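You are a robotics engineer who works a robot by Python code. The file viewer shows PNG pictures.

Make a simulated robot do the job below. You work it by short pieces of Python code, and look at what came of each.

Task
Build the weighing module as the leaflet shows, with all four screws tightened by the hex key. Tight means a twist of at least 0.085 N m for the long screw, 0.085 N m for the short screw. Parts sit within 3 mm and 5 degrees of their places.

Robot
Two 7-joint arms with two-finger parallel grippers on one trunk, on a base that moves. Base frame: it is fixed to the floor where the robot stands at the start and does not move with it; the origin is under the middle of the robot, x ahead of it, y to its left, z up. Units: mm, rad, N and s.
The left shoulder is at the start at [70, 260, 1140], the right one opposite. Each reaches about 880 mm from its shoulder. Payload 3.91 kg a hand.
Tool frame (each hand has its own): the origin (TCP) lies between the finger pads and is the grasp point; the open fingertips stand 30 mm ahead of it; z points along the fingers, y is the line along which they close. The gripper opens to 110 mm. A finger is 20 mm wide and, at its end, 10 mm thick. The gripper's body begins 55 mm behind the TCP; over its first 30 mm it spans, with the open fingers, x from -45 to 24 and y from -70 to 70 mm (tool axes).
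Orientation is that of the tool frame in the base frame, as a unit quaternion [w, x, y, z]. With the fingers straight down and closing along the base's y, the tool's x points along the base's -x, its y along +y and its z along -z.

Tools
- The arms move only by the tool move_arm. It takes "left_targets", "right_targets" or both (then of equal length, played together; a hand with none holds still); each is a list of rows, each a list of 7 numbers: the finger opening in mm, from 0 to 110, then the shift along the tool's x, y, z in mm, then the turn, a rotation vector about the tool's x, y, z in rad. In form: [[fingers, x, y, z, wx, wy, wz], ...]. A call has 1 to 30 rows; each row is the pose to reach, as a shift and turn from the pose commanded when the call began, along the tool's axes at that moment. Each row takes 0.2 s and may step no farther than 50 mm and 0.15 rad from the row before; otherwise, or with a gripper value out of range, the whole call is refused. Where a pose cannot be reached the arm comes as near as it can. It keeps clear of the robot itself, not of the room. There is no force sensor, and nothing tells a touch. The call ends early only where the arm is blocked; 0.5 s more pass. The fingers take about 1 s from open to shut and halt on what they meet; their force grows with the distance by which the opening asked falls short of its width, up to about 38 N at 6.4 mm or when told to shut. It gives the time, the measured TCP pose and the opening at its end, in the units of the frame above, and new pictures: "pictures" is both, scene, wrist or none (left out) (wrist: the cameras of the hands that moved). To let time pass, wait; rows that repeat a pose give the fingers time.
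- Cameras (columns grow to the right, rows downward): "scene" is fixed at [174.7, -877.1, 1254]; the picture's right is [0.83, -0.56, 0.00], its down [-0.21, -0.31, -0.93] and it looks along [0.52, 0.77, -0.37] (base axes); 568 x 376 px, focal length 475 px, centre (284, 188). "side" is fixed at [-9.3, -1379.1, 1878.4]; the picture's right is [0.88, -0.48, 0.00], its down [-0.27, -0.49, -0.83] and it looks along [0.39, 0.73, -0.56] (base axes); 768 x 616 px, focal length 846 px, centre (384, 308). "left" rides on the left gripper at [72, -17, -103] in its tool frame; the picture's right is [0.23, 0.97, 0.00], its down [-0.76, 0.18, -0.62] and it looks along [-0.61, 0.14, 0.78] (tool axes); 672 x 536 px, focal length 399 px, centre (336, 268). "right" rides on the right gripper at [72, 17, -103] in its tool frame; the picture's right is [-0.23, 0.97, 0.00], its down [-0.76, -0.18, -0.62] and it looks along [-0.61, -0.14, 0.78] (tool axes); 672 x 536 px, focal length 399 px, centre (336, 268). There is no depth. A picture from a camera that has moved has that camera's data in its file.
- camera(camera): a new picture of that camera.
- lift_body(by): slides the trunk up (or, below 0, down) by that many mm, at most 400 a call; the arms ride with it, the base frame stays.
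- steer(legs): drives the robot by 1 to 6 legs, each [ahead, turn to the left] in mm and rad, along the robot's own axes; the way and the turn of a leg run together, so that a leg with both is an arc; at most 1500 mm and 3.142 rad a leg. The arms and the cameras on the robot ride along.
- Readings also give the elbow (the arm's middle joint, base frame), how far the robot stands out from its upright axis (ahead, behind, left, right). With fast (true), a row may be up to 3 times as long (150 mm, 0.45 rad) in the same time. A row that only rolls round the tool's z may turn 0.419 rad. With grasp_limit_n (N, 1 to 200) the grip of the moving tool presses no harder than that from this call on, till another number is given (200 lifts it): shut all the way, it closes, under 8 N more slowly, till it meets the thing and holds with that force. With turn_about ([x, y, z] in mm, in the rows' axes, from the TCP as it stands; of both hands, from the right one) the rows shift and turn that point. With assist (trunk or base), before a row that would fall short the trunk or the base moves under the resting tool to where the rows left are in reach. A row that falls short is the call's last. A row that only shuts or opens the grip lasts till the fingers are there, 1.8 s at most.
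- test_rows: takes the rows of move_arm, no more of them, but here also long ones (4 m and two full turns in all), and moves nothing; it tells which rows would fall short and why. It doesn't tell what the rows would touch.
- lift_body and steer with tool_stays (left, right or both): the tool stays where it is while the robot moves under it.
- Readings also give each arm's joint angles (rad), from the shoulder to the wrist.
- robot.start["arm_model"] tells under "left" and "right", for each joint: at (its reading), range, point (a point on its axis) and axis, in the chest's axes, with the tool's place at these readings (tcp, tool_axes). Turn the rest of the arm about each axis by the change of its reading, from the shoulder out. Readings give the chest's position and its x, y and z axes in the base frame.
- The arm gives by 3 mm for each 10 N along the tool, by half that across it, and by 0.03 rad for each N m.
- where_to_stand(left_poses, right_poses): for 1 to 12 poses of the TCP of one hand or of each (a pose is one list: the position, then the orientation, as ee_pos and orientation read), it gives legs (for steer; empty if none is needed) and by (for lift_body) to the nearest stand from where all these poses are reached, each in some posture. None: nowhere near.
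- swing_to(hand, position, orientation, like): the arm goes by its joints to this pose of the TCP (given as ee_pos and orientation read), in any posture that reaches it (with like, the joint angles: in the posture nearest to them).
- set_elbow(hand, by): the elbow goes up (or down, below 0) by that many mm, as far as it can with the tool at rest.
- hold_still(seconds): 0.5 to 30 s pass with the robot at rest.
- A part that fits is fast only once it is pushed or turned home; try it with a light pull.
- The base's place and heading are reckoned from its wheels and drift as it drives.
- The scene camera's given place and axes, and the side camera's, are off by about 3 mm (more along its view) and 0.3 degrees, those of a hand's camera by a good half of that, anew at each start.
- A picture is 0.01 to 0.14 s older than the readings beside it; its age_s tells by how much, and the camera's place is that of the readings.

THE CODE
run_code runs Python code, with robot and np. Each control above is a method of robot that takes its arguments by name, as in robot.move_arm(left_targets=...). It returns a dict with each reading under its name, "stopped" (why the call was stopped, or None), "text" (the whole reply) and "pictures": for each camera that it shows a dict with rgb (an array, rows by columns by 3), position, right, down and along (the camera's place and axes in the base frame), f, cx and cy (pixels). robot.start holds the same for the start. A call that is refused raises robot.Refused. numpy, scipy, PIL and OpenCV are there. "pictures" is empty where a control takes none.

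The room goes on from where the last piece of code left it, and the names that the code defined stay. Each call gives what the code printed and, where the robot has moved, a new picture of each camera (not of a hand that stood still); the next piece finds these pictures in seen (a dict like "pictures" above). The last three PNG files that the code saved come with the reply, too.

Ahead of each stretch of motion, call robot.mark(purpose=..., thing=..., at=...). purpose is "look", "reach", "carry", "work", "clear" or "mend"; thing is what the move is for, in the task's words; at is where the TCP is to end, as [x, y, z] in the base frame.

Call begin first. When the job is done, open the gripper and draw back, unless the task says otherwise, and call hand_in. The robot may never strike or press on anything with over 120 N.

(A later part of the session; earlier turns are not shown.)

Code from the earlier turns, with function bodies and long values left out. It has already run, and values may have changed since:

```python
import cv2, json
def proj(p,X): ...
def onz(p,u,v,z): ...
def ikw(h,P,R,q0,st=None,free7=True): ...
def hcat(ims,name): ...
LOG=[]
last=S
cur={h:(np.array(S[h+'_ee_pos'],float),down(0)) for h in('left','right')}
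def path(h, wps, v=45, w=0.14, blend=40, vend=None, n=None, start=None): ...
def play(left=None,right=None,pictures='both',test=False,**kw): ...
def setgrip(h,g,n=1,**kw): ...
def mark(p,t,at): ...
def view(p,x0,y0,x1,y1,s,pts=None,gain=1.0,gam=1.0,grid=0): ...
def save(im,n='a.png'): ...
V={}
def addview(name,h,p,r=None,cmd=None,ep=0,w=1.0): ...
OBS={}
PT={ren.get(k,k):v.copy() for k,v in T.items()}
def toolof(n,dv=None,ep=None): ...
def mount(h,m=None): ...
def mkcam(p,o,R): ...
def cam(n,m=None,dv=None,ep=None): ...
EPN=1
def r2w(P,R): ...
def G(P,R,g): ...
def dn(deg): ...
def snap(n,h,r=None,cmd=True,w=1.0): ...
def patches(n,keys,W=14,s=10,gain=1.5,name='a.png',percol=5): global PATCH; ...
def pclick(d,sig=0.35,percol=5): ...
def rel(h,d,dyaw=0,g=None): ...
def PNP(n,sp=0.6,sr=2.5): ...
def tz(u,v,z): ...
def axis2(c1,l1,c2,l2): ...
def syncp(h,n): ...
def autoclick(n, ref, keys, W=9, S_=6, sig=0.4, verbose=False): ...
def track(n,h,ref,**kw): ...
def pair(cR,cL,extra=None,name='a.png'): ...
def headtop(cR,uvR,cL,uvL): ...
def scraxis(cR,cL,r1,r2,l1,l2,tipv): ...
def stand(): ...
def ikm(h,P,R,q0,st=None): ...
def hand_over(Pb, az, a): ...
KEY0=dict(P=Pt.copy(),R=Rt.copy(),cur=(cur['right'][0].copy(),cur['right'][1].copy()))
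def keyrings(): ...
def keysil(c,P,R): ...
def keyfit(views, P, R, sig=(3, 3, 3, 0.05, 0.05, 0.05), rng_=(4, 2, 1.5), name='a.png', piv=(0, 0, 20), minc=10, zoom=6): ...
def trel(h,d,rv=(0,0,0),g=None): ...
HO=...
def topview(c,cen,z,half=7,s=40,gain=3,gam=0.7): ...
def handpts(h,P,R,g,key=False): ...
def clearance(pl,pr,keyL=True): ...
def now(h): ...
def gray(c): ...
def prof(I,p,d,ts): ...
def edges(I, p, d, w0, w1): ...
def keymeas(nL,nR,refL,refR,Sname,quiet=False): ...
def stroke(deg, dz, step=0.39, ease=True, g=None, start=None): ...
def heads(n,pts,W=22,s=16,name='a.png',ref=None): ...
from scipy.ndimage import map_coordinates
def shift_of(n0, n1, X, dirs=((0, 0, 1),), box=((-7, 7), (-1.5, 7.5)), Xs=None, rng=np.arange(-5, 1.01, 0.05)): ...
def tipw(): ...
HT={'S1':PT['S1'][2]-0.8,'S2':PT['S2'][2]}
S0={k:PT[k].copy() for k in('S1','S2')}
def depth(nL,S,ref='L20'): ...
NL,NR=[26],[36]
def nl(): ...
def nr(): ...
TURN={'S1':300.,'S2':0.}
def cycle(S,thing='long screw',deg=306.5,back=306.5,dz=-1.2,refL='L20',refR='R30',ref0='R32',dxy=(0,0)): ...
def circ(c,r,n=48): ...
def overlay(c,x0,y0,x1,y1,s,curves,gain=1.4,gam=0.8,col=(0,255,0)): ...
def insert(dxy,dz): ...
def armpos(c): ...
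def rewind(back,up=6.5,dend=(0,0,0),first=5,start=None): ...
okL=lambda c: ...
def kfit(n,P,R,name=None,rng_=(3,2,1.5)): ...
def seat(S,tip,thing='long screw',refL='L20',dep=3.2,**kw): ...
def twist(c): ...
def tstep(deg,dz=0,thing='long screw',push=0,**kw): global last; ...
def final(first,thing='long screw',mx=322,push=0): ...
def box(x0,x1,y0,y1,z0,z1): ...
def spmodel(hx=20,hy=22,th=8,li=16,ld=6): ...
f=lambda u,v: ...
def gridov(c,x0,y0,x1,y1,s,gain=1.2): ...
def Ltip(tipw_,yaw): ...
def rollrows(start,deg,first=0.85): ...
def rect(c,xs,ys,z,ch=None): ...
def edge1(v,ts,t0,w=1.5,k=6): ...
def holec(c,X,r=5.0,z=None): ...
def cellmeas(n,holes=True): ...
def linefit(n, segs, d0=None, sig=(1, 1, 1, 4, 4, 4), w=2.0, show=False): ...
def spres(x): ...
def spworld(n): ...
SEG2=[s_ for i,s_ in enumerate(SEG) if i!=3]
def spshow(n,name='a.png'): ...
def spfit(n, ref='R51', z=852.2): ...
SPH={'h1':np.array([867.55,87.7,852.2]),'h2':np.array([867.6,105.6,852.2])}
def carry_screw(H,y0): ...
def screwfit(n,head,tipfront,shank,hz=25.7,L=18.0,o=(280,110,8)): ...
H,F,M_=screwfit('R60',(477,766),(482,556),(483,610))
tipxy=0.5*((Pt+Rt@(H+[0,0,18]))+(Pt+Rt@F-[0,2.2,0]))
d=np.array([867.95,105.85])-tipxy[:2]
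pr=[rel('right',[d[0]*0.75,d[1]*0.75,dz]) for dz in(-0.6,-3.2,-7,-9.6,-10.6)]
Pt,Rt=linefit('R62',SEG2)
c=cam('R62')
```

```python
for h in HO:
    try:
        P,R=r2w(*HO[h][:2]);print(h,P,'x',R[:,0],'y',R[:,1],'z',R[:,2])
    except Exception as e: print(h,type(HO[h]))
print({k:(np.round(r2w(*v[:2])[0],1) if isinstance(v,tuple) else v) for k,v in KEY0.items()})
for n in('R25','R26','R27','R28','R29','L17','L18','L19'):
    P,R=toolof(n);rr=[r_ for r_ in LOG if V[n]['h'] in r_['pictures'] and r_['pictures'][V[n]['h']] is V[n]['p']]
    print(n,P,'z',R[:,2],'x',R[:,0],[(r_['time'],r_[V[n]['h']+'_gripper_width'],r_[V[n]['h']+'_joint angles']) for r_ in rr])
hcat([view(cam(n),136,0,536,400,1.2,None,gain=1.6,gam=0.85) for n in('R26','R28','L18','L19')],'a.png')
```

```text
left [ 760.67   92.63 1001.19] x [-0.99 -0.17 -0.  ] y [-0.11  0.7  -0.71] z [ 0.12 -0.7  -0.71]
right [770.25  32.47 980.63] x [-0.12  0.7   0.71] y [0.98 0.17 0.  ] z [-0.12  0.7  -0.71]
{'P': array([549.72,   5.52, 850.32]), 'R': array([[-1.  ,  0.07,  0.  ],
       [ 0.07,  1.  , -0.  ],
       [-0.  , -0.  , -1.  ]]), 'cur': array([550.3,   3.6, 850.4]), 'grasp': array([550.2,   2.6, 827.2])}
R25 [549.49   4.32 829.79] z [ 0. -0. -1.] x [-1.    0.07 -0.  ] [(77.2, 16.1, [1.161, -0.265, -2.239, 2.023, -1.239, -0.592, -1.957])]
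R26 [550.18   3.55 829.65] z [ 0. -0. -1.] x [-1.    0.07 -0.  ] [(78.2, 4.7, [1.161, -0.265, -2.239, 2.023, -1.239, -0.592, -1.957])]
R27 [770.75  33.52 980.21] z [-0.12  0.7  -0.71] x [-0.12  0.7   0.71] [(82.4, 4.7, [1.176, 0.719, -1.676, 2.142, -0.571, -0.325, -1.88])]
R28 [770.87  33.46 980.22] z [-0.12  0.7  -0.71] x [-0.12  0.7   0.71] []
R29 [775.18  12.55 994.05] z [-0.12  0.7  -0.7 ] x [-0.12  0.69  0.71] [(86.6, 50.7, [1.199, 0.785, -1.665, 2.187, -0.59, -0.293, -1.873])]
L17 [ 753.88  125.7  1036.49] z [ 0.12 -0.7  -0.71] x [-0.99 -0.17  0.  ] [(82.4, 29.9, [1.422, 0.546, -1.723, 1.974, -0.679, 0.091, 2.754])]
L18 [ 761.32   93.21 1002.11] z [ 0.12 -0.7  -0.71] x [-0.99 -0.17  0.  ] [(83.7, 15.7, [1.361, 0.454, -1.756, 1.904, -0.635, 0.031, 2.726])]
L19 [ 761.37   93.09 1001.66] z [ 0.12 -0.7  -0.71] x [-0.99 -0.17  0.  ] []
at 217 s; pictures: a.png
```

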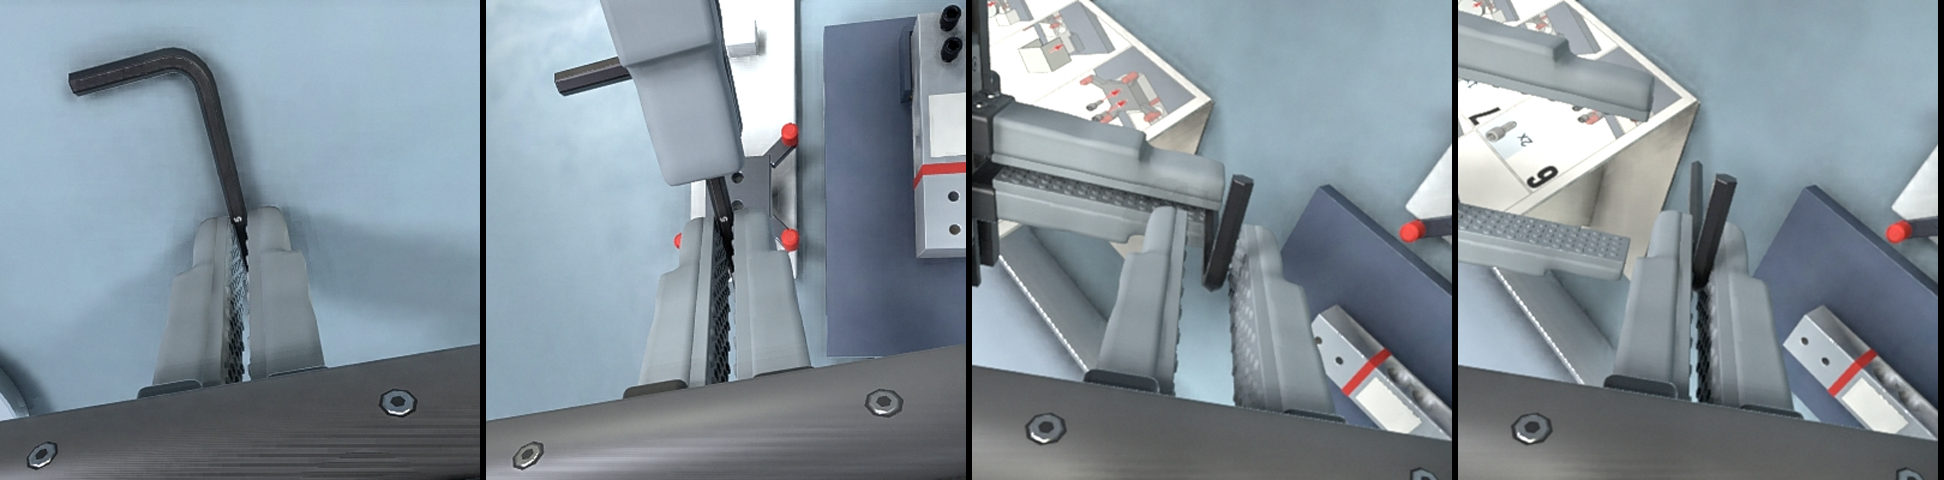

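```python
r=robot.camera(camera='left');NL[0]=45;addview('L45','left',r['pictures']['left'],last,cur['left'],ep=EPN,w=1.0)
ims=[]
for n in('L31','L34','L42','L45'):
    im=view(cam(n),324,124,346,148,14,None,gain=2.4,gam=0.8)
    for v in range(0,24,2): cv2.line(im,(0,v*14),(10,v*14),(255,255,0),1)
    for v in range(0,22,2): cv2.line(im,(v*14,0),(v*14,10),(255,255,0),1)
    ims.append(im)
hcat(ims,'a.png')
hcat([view(cam(n),310,120,390,250,3.5,None,gain=2.2,gam=0.8) for n in('L31','L34','L42','L45')],'b.png')
print(twist(cam('L45')),[np.round(np.mean([e[0] for e in edges(gray(cam('L45')),(334.6,v),(1,0),3.5,8)]),2) for v in(140.5,146.5,152.5,158.5,164.5,170.5)])
RH=r2w(*HO['right'][:2])[1]
for Pw in([735,-75,1000],[745,-55,1005],[735,-45,1000],[720,-30,990],[700,-10,985]):
    w_=G(Pw,RH,40);cl=min(min(clearance([Ltip([868,y,z],a) for a in range(0,360,15)],[w_])) for y in(88,106) for z in(854,866))
    t_,Rm=mount('right',None);c=mkcam(cam('R62'),np.array(Pw)+RH@t_,RH@Rm)
    print(Pw,cl,proj(c,np.array([[868,88,862],[868,106,862.]])).round().tolist(),ikw('right',*w_[:2],np.array([1.176,0.719,-1.676,2.142,-0.571,-0.325,-1.88]),stand()))
```

```text
(np.float64(-0.25), np.float64(55.6)) [np.float64(0.15), np.float64(0.27), np.float64(0.42), np.float64(0.47), np.float64(0.62), np.float64(0.75)]
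[735, -75, 1000] 89 [[578.0, 27.0], [577.0, 1.0]] (array([ 1.14,  1.05, -1.7 ,  2.41, -0.55, -0.32, -1.98]), np.float64(0.0), array([ 819.07, -485.25, 1233.14]))
[745, -55, 1005] 68 [[560.0, 62.0], [559.0, 36.0]] (array([ 1.18,  0.99, -1.69,  2.38, -0.57, -0.31, -1.92]), np.float64(0.0), array([ 833.16, -465.07, 1233.31]))
[735, -45, 1000] 65 [[581.0, 71.0], [579.0, 44.0]] (array([ 1.16,  0.95, -1.69,  2.38, -0.56, -0.36, -1.92]), np.float64(0.0006), array([ 837.71, -453.35, 1224.5 ]))
[720, -30, 990] 58 [[616.0, 82.0], [614.0, 54.0]] (array([ 1.12,  0.89, -1.7 ,  2.38, -0.55, -0.44, -1.91]), np.float64(0.0004), array([ 843.  , -434.44, 1208.87]))
[700, -10, 985] 54 [[660.0, 108.0], [658.0, 78.0]] (array([ 1.1 ,  0.8 , -1.71,  2.4 , -0.55, -0.53, -1.88]), np.float64(0.0006), array([ 850.17, -406.77, 1192.98]))
at 217 s; pictures: a.png, b.png
```

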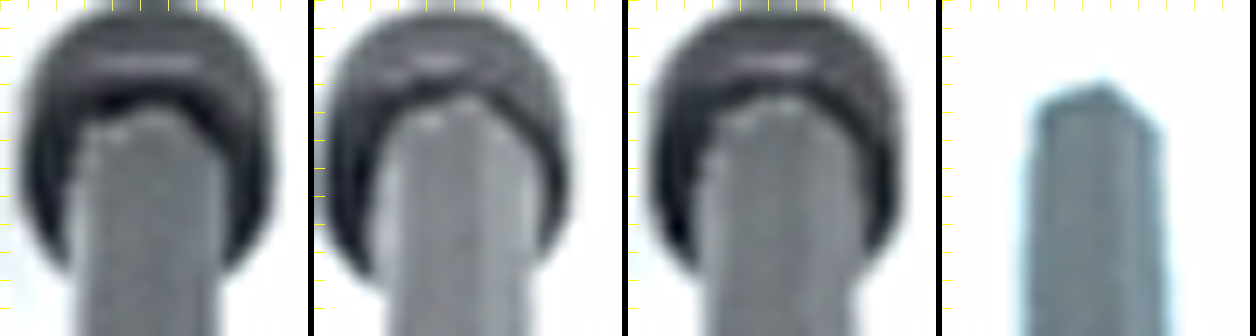

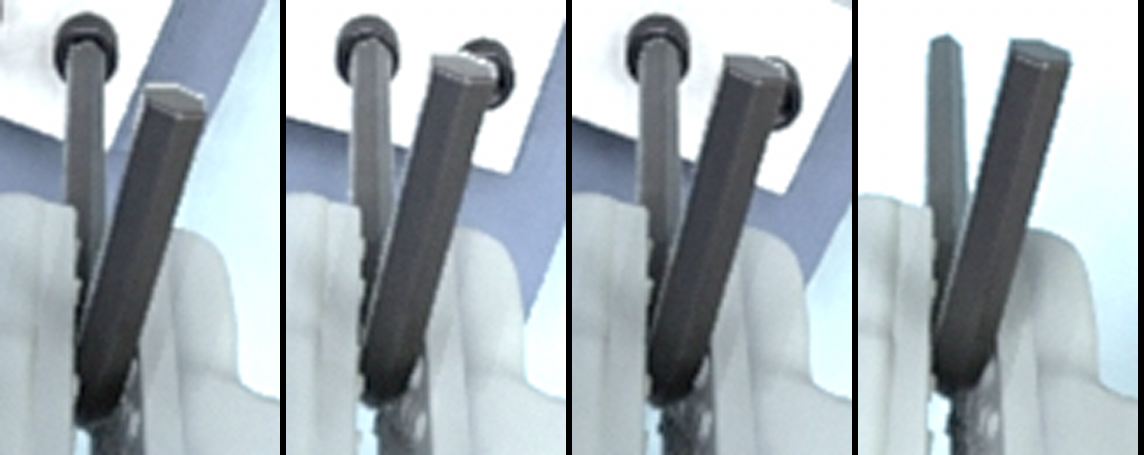

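```python
KT=np.array([1.3,0.2,95.3]);KTOP=np.array([2.9,0.1,4.3])
PT['S3']=np.array([868.0,106.05,862.1]);PT['S4']=np.array([867.95,88.1,862.1])
for k in('S3','S4'): HT[k]=862.1;S0[k]=PT[k].copy();TURN[k]=0.
WAIT=np.array([745,-50,1000.])
pr=path('right',[G([866,102,915],dn(-90),26),G(WAIT,RH,40)],v=36,blend=24)
LOFF=np.array([0.0,-0.3,0.7])
pl=[now('left')]*2+path('left',[Ltip([866,125,886],2),Ltip(PT['S3']+[0,0,14]-LOFF,2),Ltip(PT['S3']+[0,0,3.5]-LOFF,2)],v=38,blend=20)+[Ltip(PT['S3']+[0,0,2.2]-LOFF,2)]
print(len(pl),len(pr),clearance(pl,pr));print(np.round([r2w(p,R)[0]+r2w(p,R)[1]@KT for p,R,g in pl],0).astype(int).tolist())
mark('reach','short screw',pl[-1][0])
r=play(left=pl,right=pr,pictures='wrist',grasp_limit_n=200)
snap('L46','left');snap('R63','right')
c=cam('L46')
keys=['base c1','base c2','base c3','base c4','C c3','C c4','C bN','C bF','pk BNo','pk FNo']
keys=[k for k in keys if 15<proj(c,PT[k])[0]<655 and 15<proj(c,PT[k])[1]<290];print(keys)
save(view(c,150,0,560,280,3.5,[proj(c,PT[k]) for k in keys+['S3','S4']],gain=1.8,gam=0.8),'a.png')
```

```text
11 8 [79, 98, 120, 127, 134, 151, 150, 130, 111, 107, 106]
[[843, 346, 900], [843, 346, 900], [845, 326, 899], [849, 286, 896], [853, 247, 894], [857, 209, 891], [861, 170, 889], [865, 133, 886], [868, 108, 874], [868, 106, 865], [868, 106, 864]]
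t 219.7 stopped None chest [363.3, -50.0, 1317.4] [363.7, -53.6, 0.374]
  left [871.7 109.7 962.1] err [-0.93 -0.5   2.13] rot(mrad) [ 5.01  1.93 -2.4 ] w 4.6 q [1.546, -0.168, -1.916, 1.168, -1.25, 0.11, 2.595] elbow [710.9, 263.9, 1296.4]
  right [750.  -46.  999.6] err [ 0.49  0.97 -1.34] rot(mrad) [-6.2   1.48 -1.73] w 39.5 q [1.297, 0.949, -1.833, 2.37, -0.497, -0.323, -1.897] elbow [843.2, -453.7, 1245.6]
L46 cam-cur [-1.19 -2.03  0.55] meas-cur [-0.93 -0.5   2.13]
R63 cam-cur [0.7  2.14 1.01] meas-cur [ 0.49  0.97 -1.34]
['base c2', 'base c3', 'base c4', 'C c3', 'C c4', 'C bN', 'C bF', 'pk BNo', 'pk FNo']
at 220 s; pictures: scene, right, left, side, a.png
```

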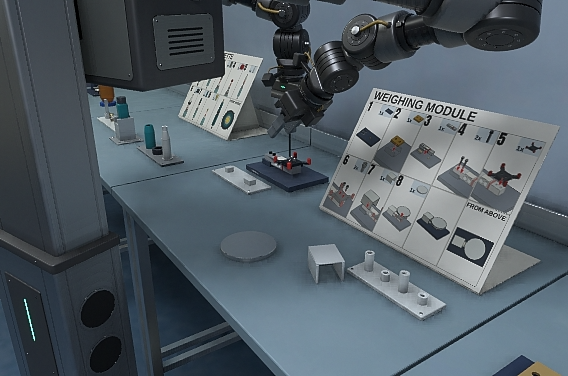

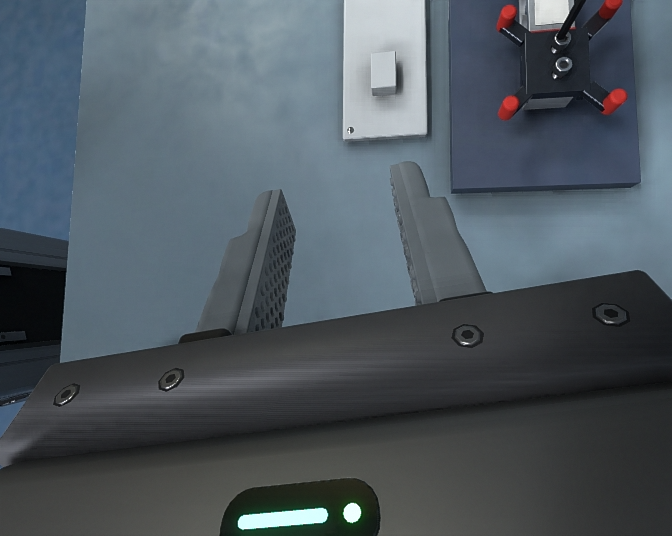

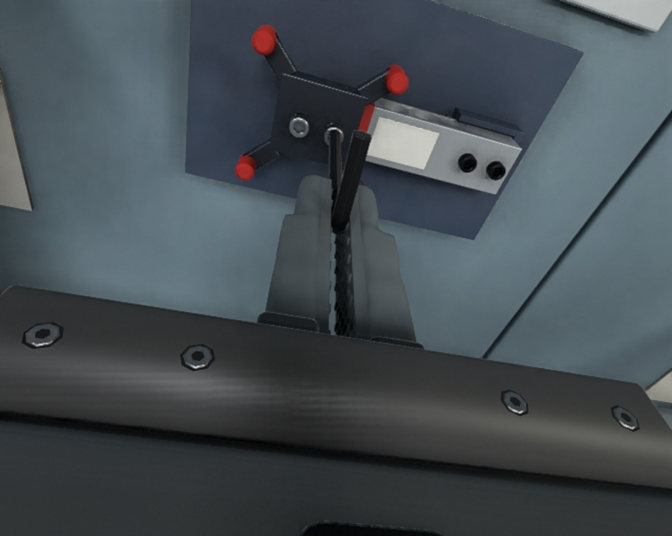

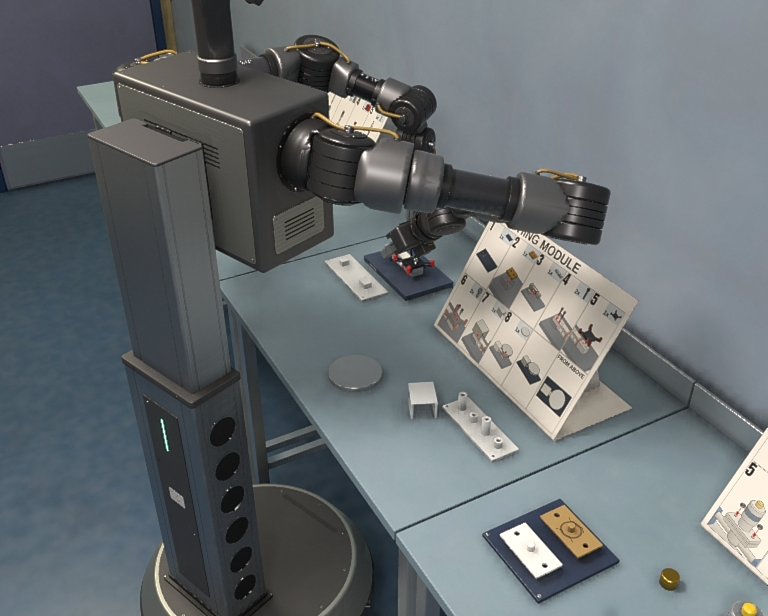

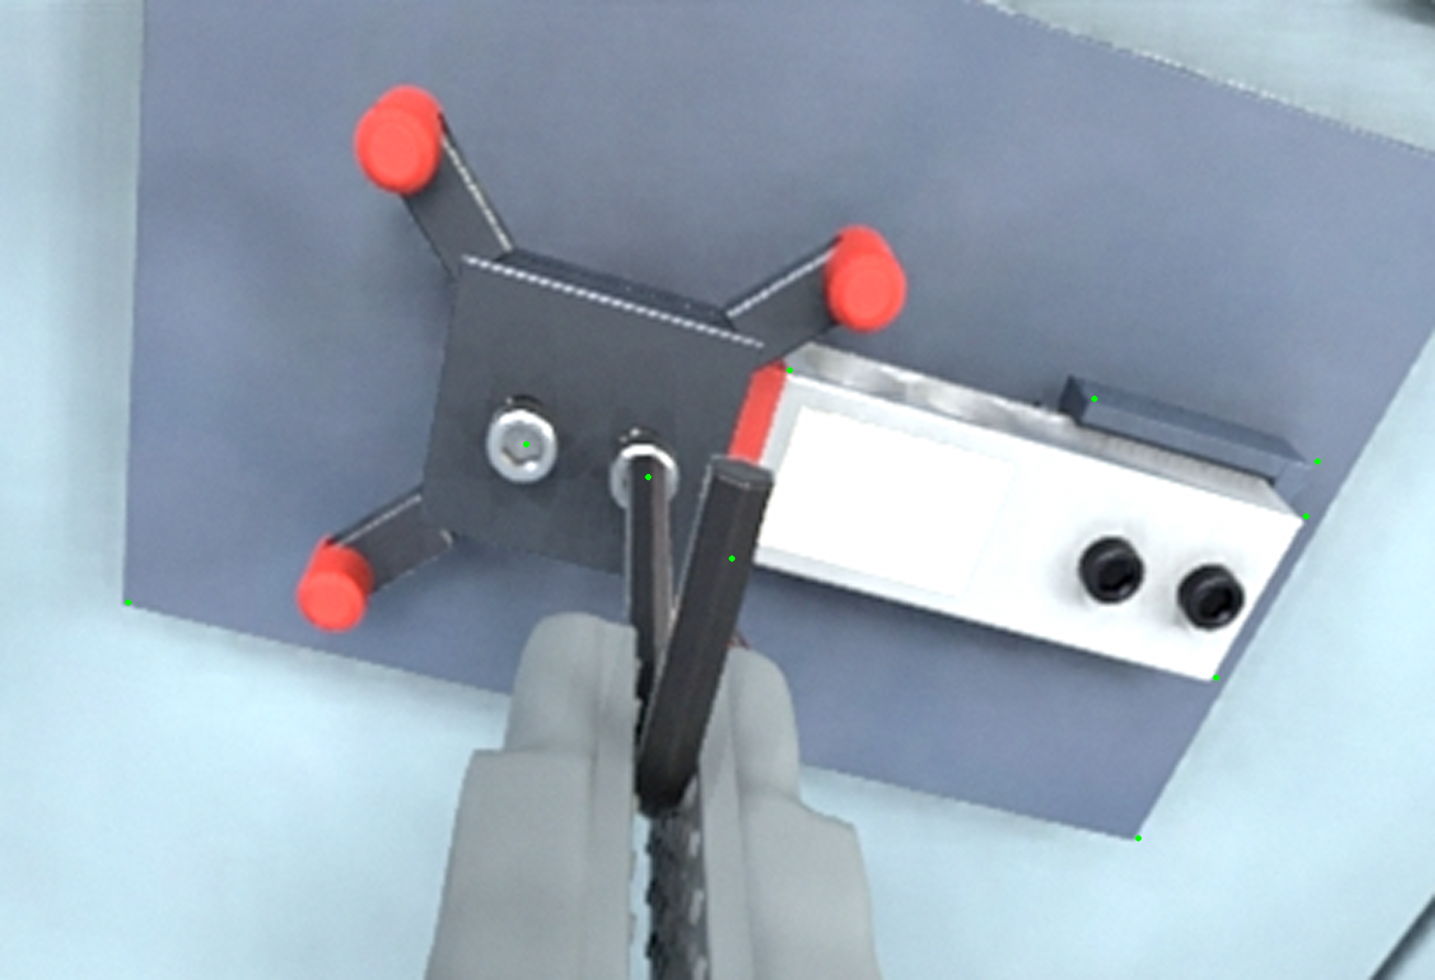

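```python
PT['post1']=np.array([867.6-31.75,96.65-31.65,862.2]);PT['post2']=np.array([867.6-31.75,96.65+31.65,862.2]);PT['post4']=np.array([867.6+31.75,96.65-31.65,862.2])
patches('L46',['base c2','base c3','base c4','C c3','C c4','S1','S2','S3','S4','post1','post2','post4'],percol=6)
```

```text
at 220 s; pictures: a.png
```

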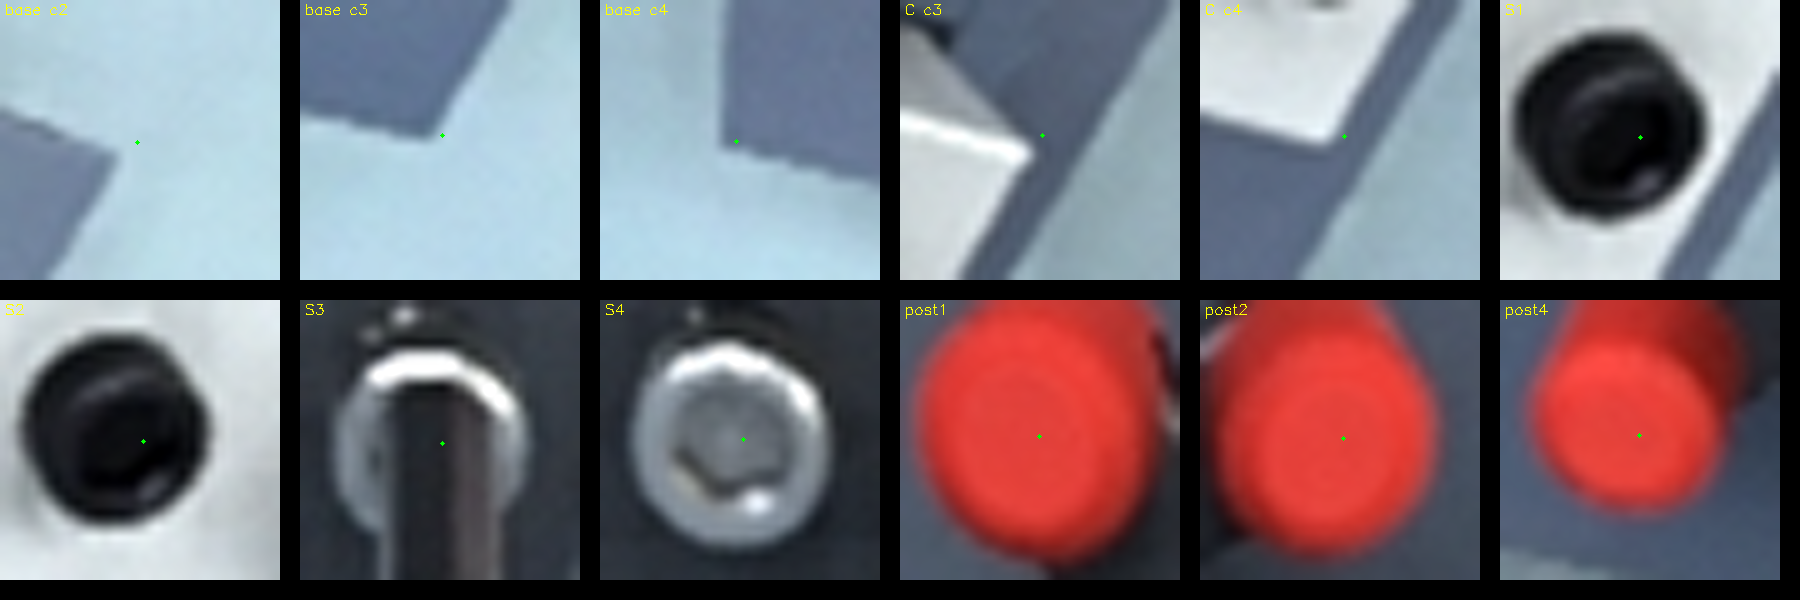

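```python
pclick({'base c2':(121,156),'base c3':(432,141),'base c4':(721,147),'C c3':(1035,153),'C c4':(1329,147),'S3':(431,451),'S4':(732,447),'post1':(1030,437),'post2':(1327,446),'post4':(1626,428)},percol=6)
PNP('L46',1.0,5);c=cam('L46')
for k in('S3','S4','post1','post2','post4'):
    p=onz(c,*OBS[('L46',k)][:2],PT[k][2]);print(k,p,p-PT[k]);PT[k]=p
for k in('S3','S4'): S0[k]=PT[k].copy();del OBS[('L46',k)]
for k,uv in(('lab1',(150+803/3.5,404/3.5)),('lab2',(150+1018/3.5,461/3.5)),('lab3',(150+963/3.5,597/3.5))):
    PT[k]=onz(c,*uv,844.3);OBS[('L46',k)]=(*uv,0.4)
for k in('S1','S2'): OBS[('L46',k)]=(*proj(c,PT[k]),0.4)
def kmeas(S,name='a.png'):
    a=nl();Pt,Rt=track(a,'left','L46');tip=Pt+Rt@KT;print(a,'tip',tip,'to socket',PT[S]-tip)
    c=cam(a);p=proj(c,(PT['S3']+PT['S4'])/2);x0,y0=(p-[36,22]).astype(int)
    save(overlay(c,x0,y0,x0+72,y0+44,12,[circ(PT['S3'],5),circ(PT['S4'],5),circ(tip,2.89,7)],gain=2.2,gam=0.8),name);return tip
NL[0]=46
Pt,Rt=toolof('L46');tip=Pt+Rt@KT;print(tip,PT['S3']-tip)
p=proj(c,(PT['S3']+PT['S4'])/2);x0,y0=(p-[36,22]).astype(int)
cR=cam('R63');p=proj(cR,(PT['S3']+PT['S4'])/2);x1,y1=(p-[22,30]).astype(int)
hcat([overlay(c,x0,y0,x0+72,y0+44,13,[circ(PT['S3'],5),circ(PT['S4'],5),circ(tip,2.89,7)],gain=2.2,gam=0.8),view(cR,x1,y1,x1+44,y1+52,11,None,gain=2,gam=0.8)],'a.png')
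```

```text
L46 tool [868.48 105.95 959.58] yaw 2.1 tilt [-2.82  1.56] | -cmd [-0.83 -0.24  0.68] [1.56 2.82 1.74] maxres 2.9
S3 [868.13 106.14 862.1 ] [0.13 0.09 0.  ]
S4 [868.12  88.15 862.1 ] [0.17 0.05 0.  ]
post1 [835.75  65.04 862.2 ] [-0.1   0.04  0.  ]
post2 [835.93 128.1  862.2 ] [ 0.08 -0.2   0.  ]
post4 [898.77  64.96 862.2 ] [-0.58 -0.04  0.  ]
[866.9  106.25 864.29] [ 1.22 -0.11 -2.19]
at 220 s; pictures: a.png
```

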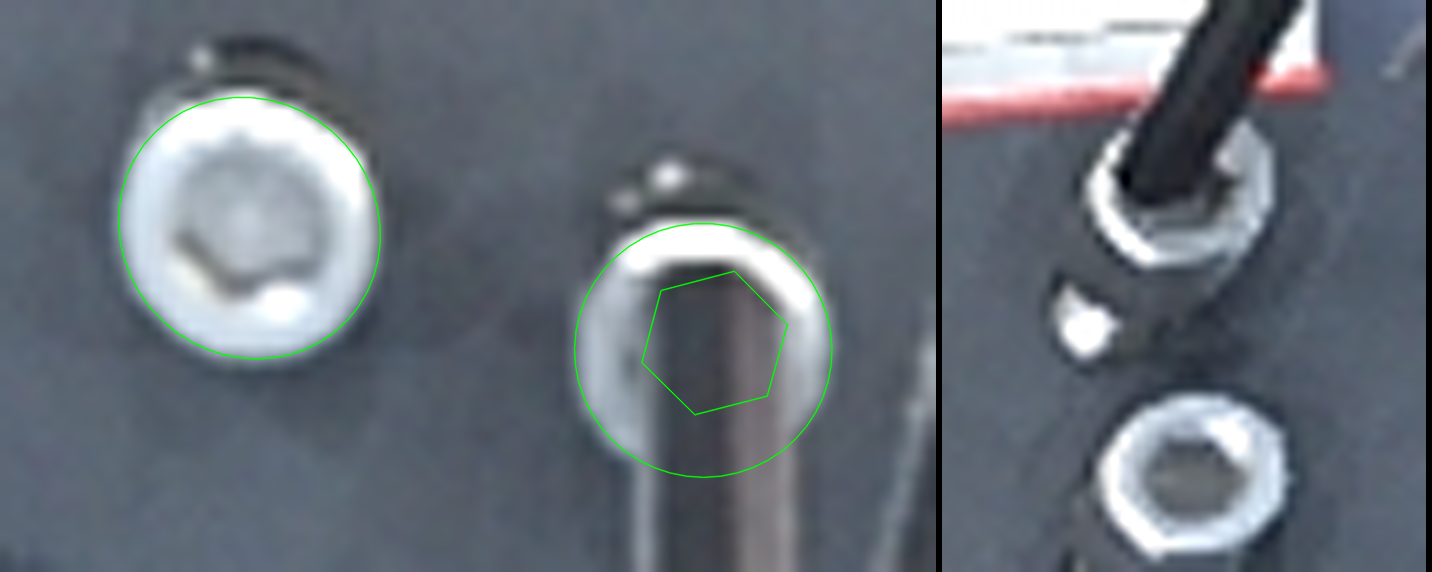

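```python
KT=np.array([1.5,0.2,95.3]);tip=Pt+Rt@KT
def headdrop(n,S,other):
    # height of a head from the left picture: its outline against the other head, both on the cell's centre line
    c=cam(n);c0=cam('L46');out=[]
    for k in(S,other):
        a=np.radians(np.r_[np.arange(95,266,8)]);best=[]
        Q0=np.concatenate([S0[k]+r_*np.c_[np.cos(a),np.sin(a),0*a] for r_ in np.arange(3.6,6.3,0.3)]);f=lambda c,Q:map_coordinates(gray(c),(proj(c,Q)-0.5)[:,::-1].T,order=1);v0=f(c0,Q0)
        for dz in np.arange(-5,1,0.1): best.append((np.corrcoef(v0,f(c,Q0+[0,0,dz]))[0,1],dz))
        out.append(np.round(max(best),2))
    return out
def cycle2(S,deg=306.5,back=306.5,dz=-1.0):
    rows=stroke(deg,dz);mark('work','short screw',rows[-1][0]);r=play(left=rows,pictures='none')
    if r['stopped'] or r['left_gripper_width']>5.2: return None
    TURN[S]+=deg-6.5;HT[S]-=(deg-6.5)/360
    t,_=tipw();rows=rewind(back,up=HT[S]+3.0-t[2],dend=(0,0,HT[S]+1.0-t[2]));mark('work','short screw',rows[-1][0]);r=play(left=rows,pictures='wrist')
    PT[S][2]=HT[S];tip=kmeas(S);print('heads',headdrop('L%d'%NL[0],S,'S4' if S=='S3' else 'S3'),'expected',-TURN[S]/360)
    return tip
if seat('S3',tip,'short screw','L46')>1.2: tip=cycle2('S3',deg=300)
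```

```text
t 220.9 stopped None chest [363.0, -49.9, 1317.4] [363.7, -53.6, 0.374]
  left [873.6 108.9 957.4] err [-0.24 -1.22  2.13] rot(mrad) [ 4.96  3.93 -2.4 ] w 4.6 q [1.539, -0.178, -1.923, 1.138, -1.246, 0.117, 2.578] elbow [711.5, 264.0, 1297.4]
L47 cam-cur [-0.11 -1.25  1.42] meas-cur [-0.24 -1.22  2.13]
13 points
L47 tool [870.81 105.87 955.28] yaw 2.09 tilt [-6.07  3.03] | -cmd [ 0.3  -0.23  1.08] [3.04 6.06 1.5 ] maxres 1.4
tip [868.73 106.31 859.99] depth 2.11 cmd depth 3.2 off [0.6  0.17]
t 224.2 stopped None chest [362.0, -48.6, 1319.1] [363.7, -53.6, 0.374]
  left [872.1 111.1 955.1] err [-1.1  -0.39  0.83] rot(mrad) [-2.66 -1.23  1.53] w 4.6 q [1.649, -0.213, -2.164, 1.225, -1.007, 0.269, -2.503] elbow [709.7, 252.0, 1329.6]
t 228.0 stopped None chest [363.5, -49.7, 1320.6] [363.7, -53.6, 0.374]
  left [875.5 111.1 961.4] err [1.65 0.81 2.75] rot(mrad) [ 1.04 -0.04  0.31] w 4.6 q [1.522, -0.171, -1.887, 1.126, -1.276, 0.087, 2.67] elbow [709.5, 266.0, 1292.4]
L48 cam-cur [ 0.54 -0.56  0.33] meas-cur [1.65 0.81 2.75]
13 points
L48 tool [871.69 107.43 958.8 ] yaw 8.56 tilt [-3.55  2.25] | -cmd [1.16 1.15 1.21] [2.25 3.55 1.11] maxres 1.3
L48 tip [869.84 107.62 863.51] to socket [-1.71 -1.48 -2.22]
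heads [array([ 0.97, -0.8 ]), array([ 0.97, -0.1 ])] expected -0.8152777777777778
at 228 s; pictures: scene, left, side, a.png
```

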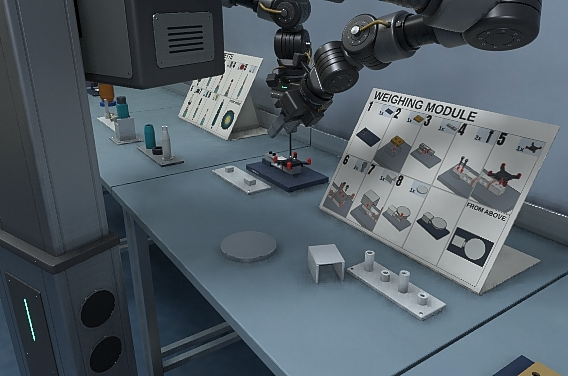

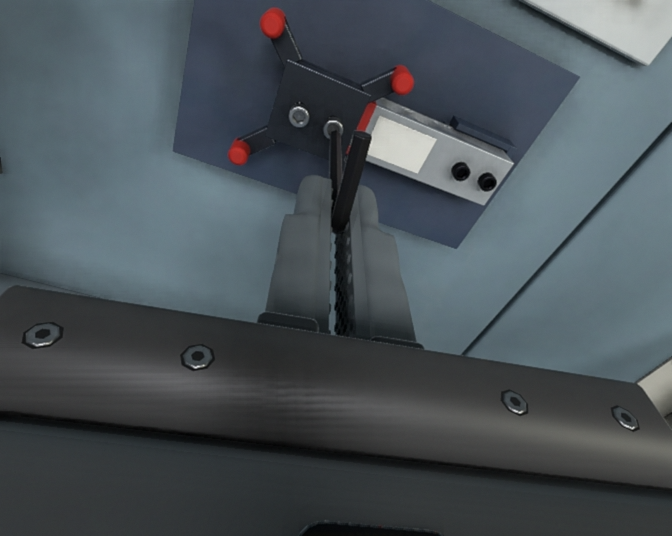

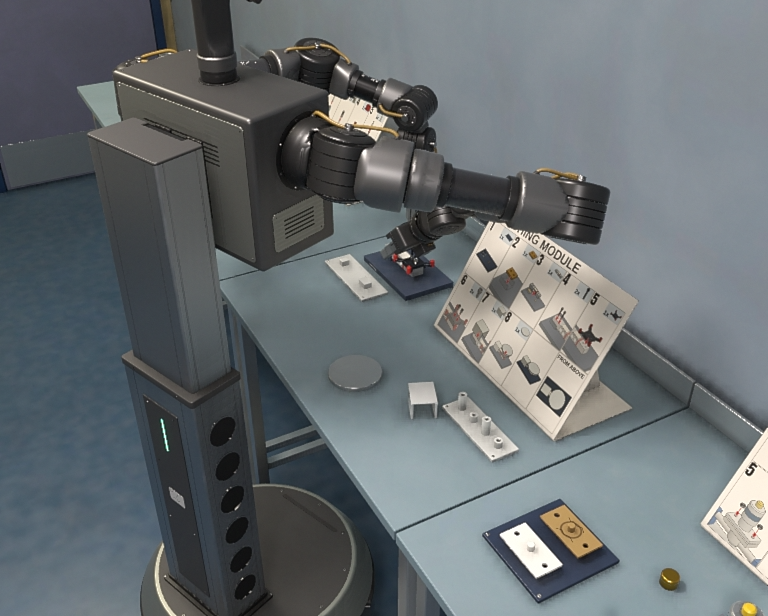

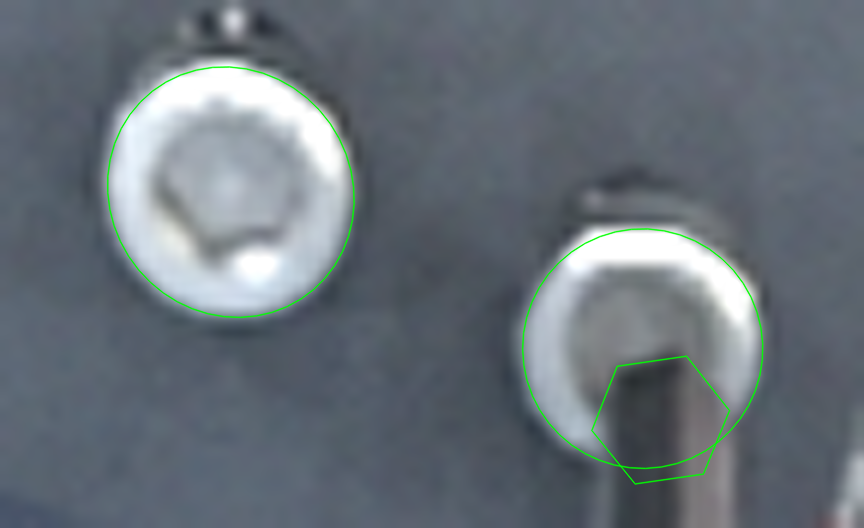

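```python
for i in range(2):
    if seat('S3',tip,'short screw','L46')<1.2: print('NOT IN');break
    tip=cycle2('S3')
    if tip is None: break
```

```text
t 228.9 stopped None chest [363.4, -50.1, 1320.6] [363.7, -53.6, 0.374]
  left [871.5 108.9 958.6] err [-0.9  -0.12  4.15] rot(mrad) [ 1.04 -0.04 -3.68] w 4.6 q [1.518, -0.168, -1.881, 1.143, -1.276, 0.077, 2.679] elbow [708.4, 264.5, 1289.9]
L49 cam-cur [-0.51 -1.84  4.1 ] meas-cur [-0.9  -0.12  4.15]
13 points
L49 tool [868.78 104.92 957.3 ] yaw 8.49 tilt [-2.34  2.78] | -cmd [-0.29 -0.1   3.92] [ 2.78  2.34 -0.11] maxres 1.5
tip [867.04 105.16 862.01] depth -0.72 cmd depth 3.2 off [-1.08 -0.97]
NOT IN
at 229 s; pictures: scene, side
```

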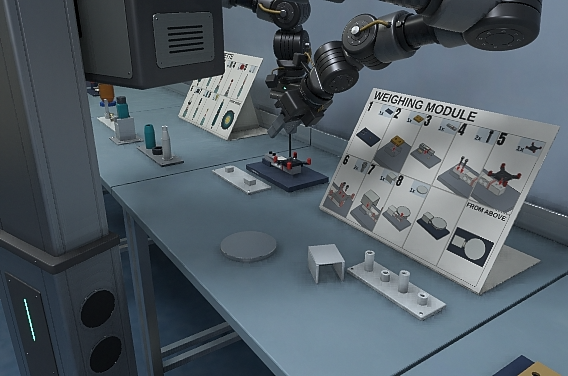

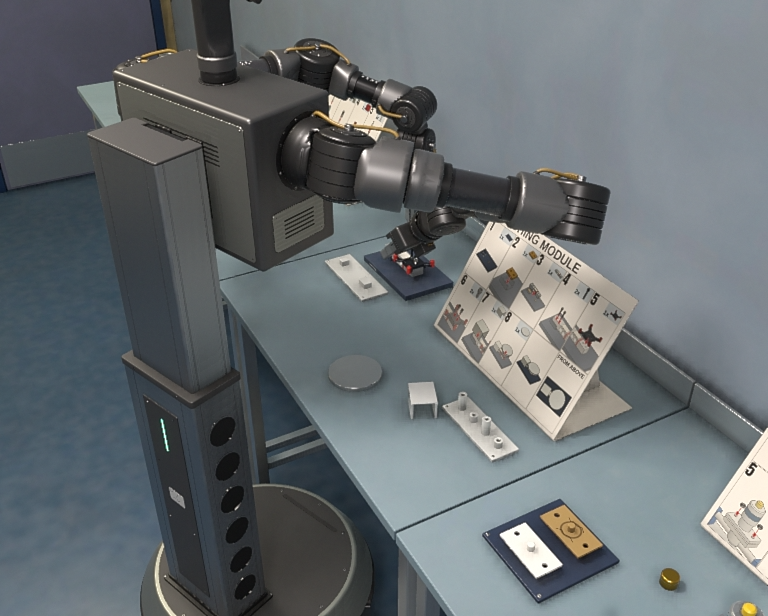

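```python
t,_=tipw();print(t)
d=np.array([868.2,105.75])-t[:2]
rows=[rel('left',[0.2*d[0],0.2*d[1],4.2]),rel('left',[d[0],d[1],4.4]),rel('left',[d[0],d[1],3.0]),rel('left',[d[0],d[1],1.2]),rel('left',[d[0],d[1],0])]
mark('mend','short screw',rows[-1][0]);r=play(left=rows,pictures='wrist')
dep=depth(nl(),'S3','L46')
c=cam('L%d'%NL[0]);Pt,Rt=toolof('L%d'%NL[0]);p=proj(c,(PT['S3']+PT['S4'])/2);x0,y0=(p-[36,22]).astype(int)
save(overlay(c,x0,y0,x0+72,y0+44,10,[circ(PT['S3'],5),circ(PT['S4'],5)],gain=2.2,gam=0.8),'a.png')
```

```text
[867.56 105.   858.08]
t 230.2 stopped None chest [363.7, -49.8, 1320.5] [363.7, -53.6, 0.374]
  left [873.2 109.3 956.1] err [ 0.16 -0.48  1.65] rot(mrad) [ 0.89  1.96 -5.67] w 4.6 q [1.513, -0.171, -1.885, 1.129, -1.274, 0.077, 2.67] elbow [711.3, 264.4, 1289.3]
L50 cam-cur [ 0.13 -0.31  1.91] meas-cur [ 0.16 -0.48  1.65]
13 points
L50 tool [870.   105.69 954.35] yaw 8.42 tilt [-3.21  2.98] | -cmd [ 0.28 -0.08  0.97] [ 2.98  3.21 -1.45] maxres 1.3
tip [868.18 105.95 859.06] depth 2.23 cmd depth 3.2 off [ 0.05 -0.19]
at 230 s; pictures: scene, left, side, a.png
```

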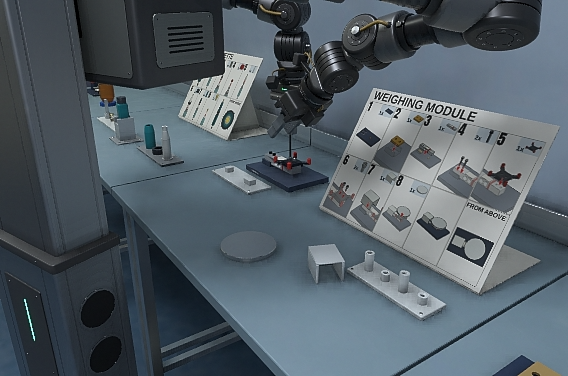

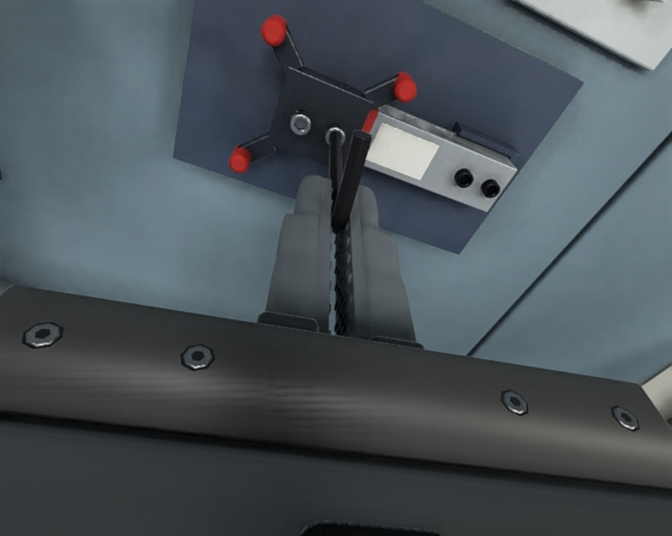

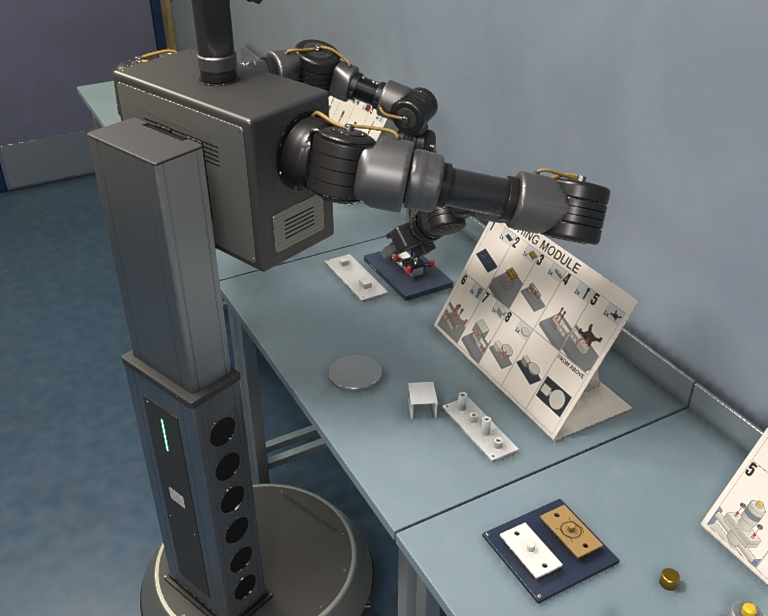

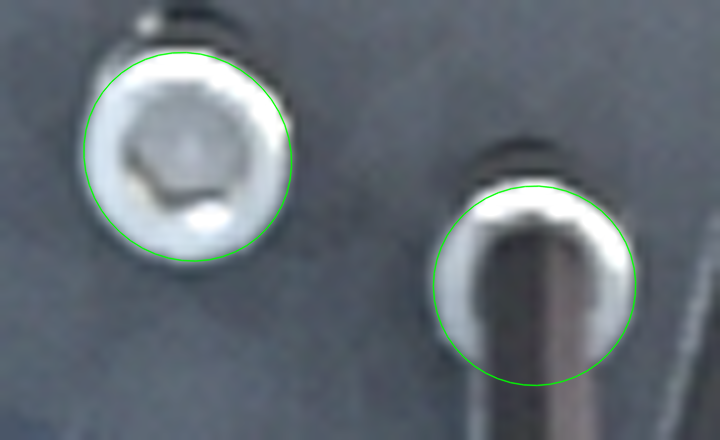

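```python
def seat2(S,tip,dep=3.2,**kw):
    t,_=tipw();a=PT[S][:2]+[0.1,-0.3]-t[:2];b=(PT[S]-tip)[:2];d=0.55*a+0.45*b
    rows=insert(d,HT[S]-dep-t[2])
    mark('work','short screw',rows[-1][0]);r=play(left=rows,pictures='wrist',**kw)
    return depth(nl(),S,'L46')
tip=cycle2('S3')
if tip is not None and seat2('S3',tip)>1.2: tip=cycle2('S3')
else: print('NOT IN')
```

```text
t 233.7 stopped None chest [364.3, -50.3, 1314.7] [363.7, -53.6, 0.374]
  left [872.2 112.  954.7] err [-0.2   1.02  1.25] rot(mrad) [ 3.51  0.17 -2.92] w 4.6 q [1.682, -0.229, -2.21, 1.248, -0.965, 0.3, -2.464] elbow [710.9, 245.0, 1338.2]
t 237.6 stopped None chest [363.5, -51.2, 1319.9] [363.7, -53.6, 0.374]
  left [870.9 110.8 960.5] err [-2.14  1.02  2.68] rot(mrad) [ 0.89  1.95 -1.68] w 4.6 q [1.504, -0.164, -1.848, 1.127, -1.306, 0.054, 2.658] elbow [709.8, 265.3, 1287.2]
L51 cam-cur [ 0.26 -1.22  0.96] meas-cur [-2.14  1.02  2.68]
13 points
L51 tool [869.76 106.21 957.8 ] yaw 8.54 tilt [-3.1   1.38] | -cmd [0.04 0.43 1.05] [1.38 3.1  0.77] maxres 1.3
L51 tip [867.95 106.31 862.51] to socket [ 0.18 -0.17 -2.06]
heads [array([ 0.97, -1.7 ]), array([ 0.97, -0.2 ])] expected -1.648611111111111
t 238.7 stopped None chest [363.4, -51.2, 1319.9] [363.7, -53.6, 0.374]
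  left [871.9 109.5 955.2] err [-1.24 -0.25  1.58] rot(mrad) [ 2.73  4.1  -3.68] w 4.6 q [1.497, -0.171, -1.854, 1.112, -1.302, 0.054, 2.651] elbow [708.6, 264.8, 1285.4]
L52 cam-cur [-0.77 -1.56  2.4 ] meas-cur [-1.24 -0.25  1.58]
13 points
L52 tool [870.17 105.53 953.87] yaw 8.5 tilt [-4.39  3.7 ] | -cmd [ 0.37 -0.22  1.32] [3.7  4.39 0.06] maxres 1.4
tip [868.24 105.85 858.58] depth 1.87 cmd depth 3.2 off [ 0.12 -0.29]
t 242.5 stopped None chest [363.9, -49.6, 1316.4] [363.7, -53.6, 0.374]
  left [872.3 109.9 953.5] err [-0.19 -1.06  0.88] rot(mrad) [ 2.47  1.88 -2.92] w 4.6 q [1.669, -0.225, -2.196, 1.236, -0.981, 0.291, -2.477] elbow [712.0, 246.5, 1334.4]
t 246.4 stopped None chest [363.7, -49.5, 1319.6] [363.7, -53.6, 0.374]
  left [871.9 109.3 959.6] err [-1.24 -0.45  2.61] rot(mrad) [-1.1   1.79  4.3 ] w 4.6 q [1.506, -0.162, -1.852, 1.134, -1.3, 0.058, 2.67] elbow [709.3, 267.3, 1288.4]
L53 cam-cur [-2.18 -2.49  2.76] meas-cur [-1.24 -0.45  2.61]
13 points
L53 tool [869.   105.49 958.42] yaw 8.95 tilt [-2.75  0.4 ] | -cmd [-0.81 -0.26  2.5 ] [0.41 2.75 7.83] maxres 1.4
L53 tip [867.23 105.49 863.12] to socket [ 0.9   0.65 -3.5 ]
heads [array([ 0.97, -2.6 ]), array([ 0.98, -0.3 ])] expected -2.4819444444444443
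at 246 s; pictures: scene, left, side, a.png
```

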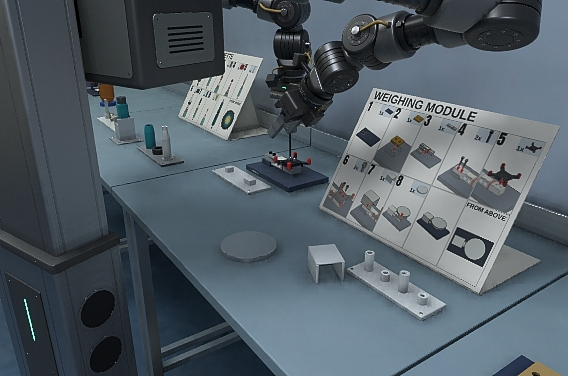

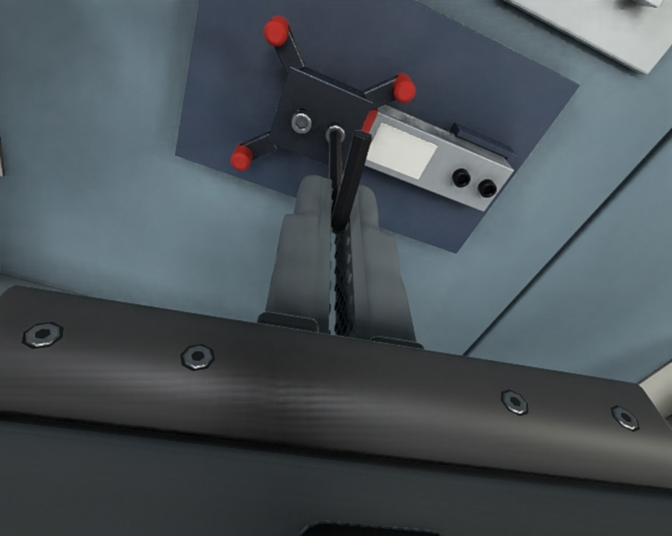

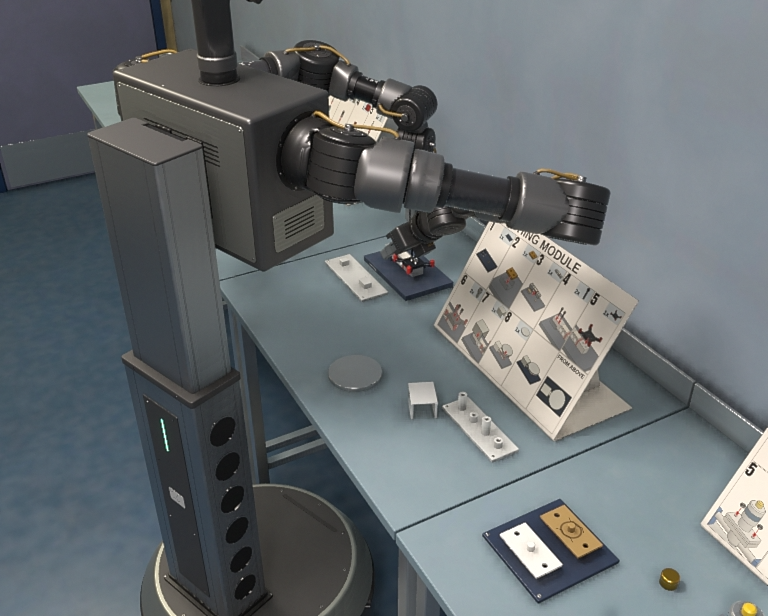

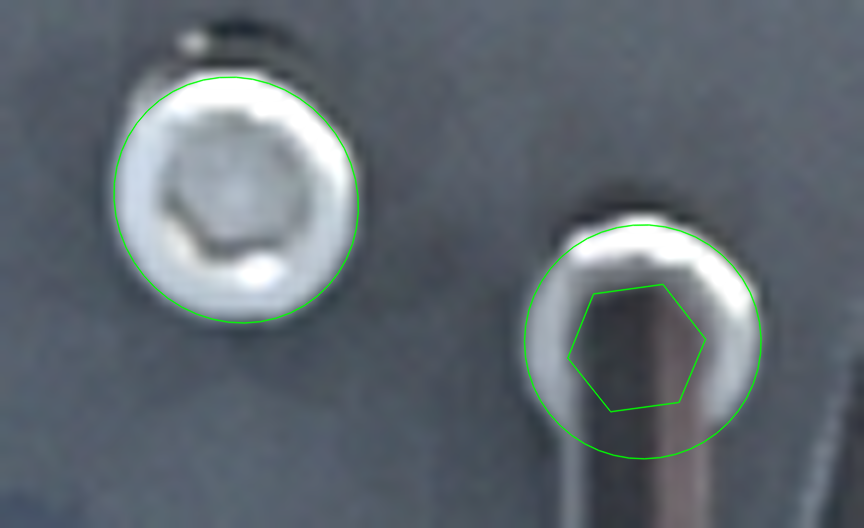

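```python
if seat2('S3',tip)>1.2: tip=cycle2('S3')
else: print('NOT IN')
```

```text
t 247.9 stopped None chest [363.6, -49.3, 1319.6] [363.7, -53.6, 0.374]
  left [873.5 110.  956.5] err [ 0.   -0.12  3.71] rot(mrad) [ 0.73  3.95 -1.68] w 4.6 q [1.501, -0.168, -1.859, 1.115, -1.295, 0.059, 2.655] elbow [711.6, 262.9, 1285.6]
L54 cam-cur [-0.82 -0.64  3.49] meas-cur [ 0.   -0.12  3.71]
13 points
L54 tool [870.27 106.08 954.64] yaw 8.72 tilt [-5.21  0.2 ] | -cmd [ 0.1  -0.02  2.92] [0.21 5.21 3.82] maxres 1.2
tip [868.26 106.07 859.34] depth 0.27 cmd depth 3.2 off [ 0.14 -0.07]
NOT IN
at 248 s; pictures: scene, left, side
```

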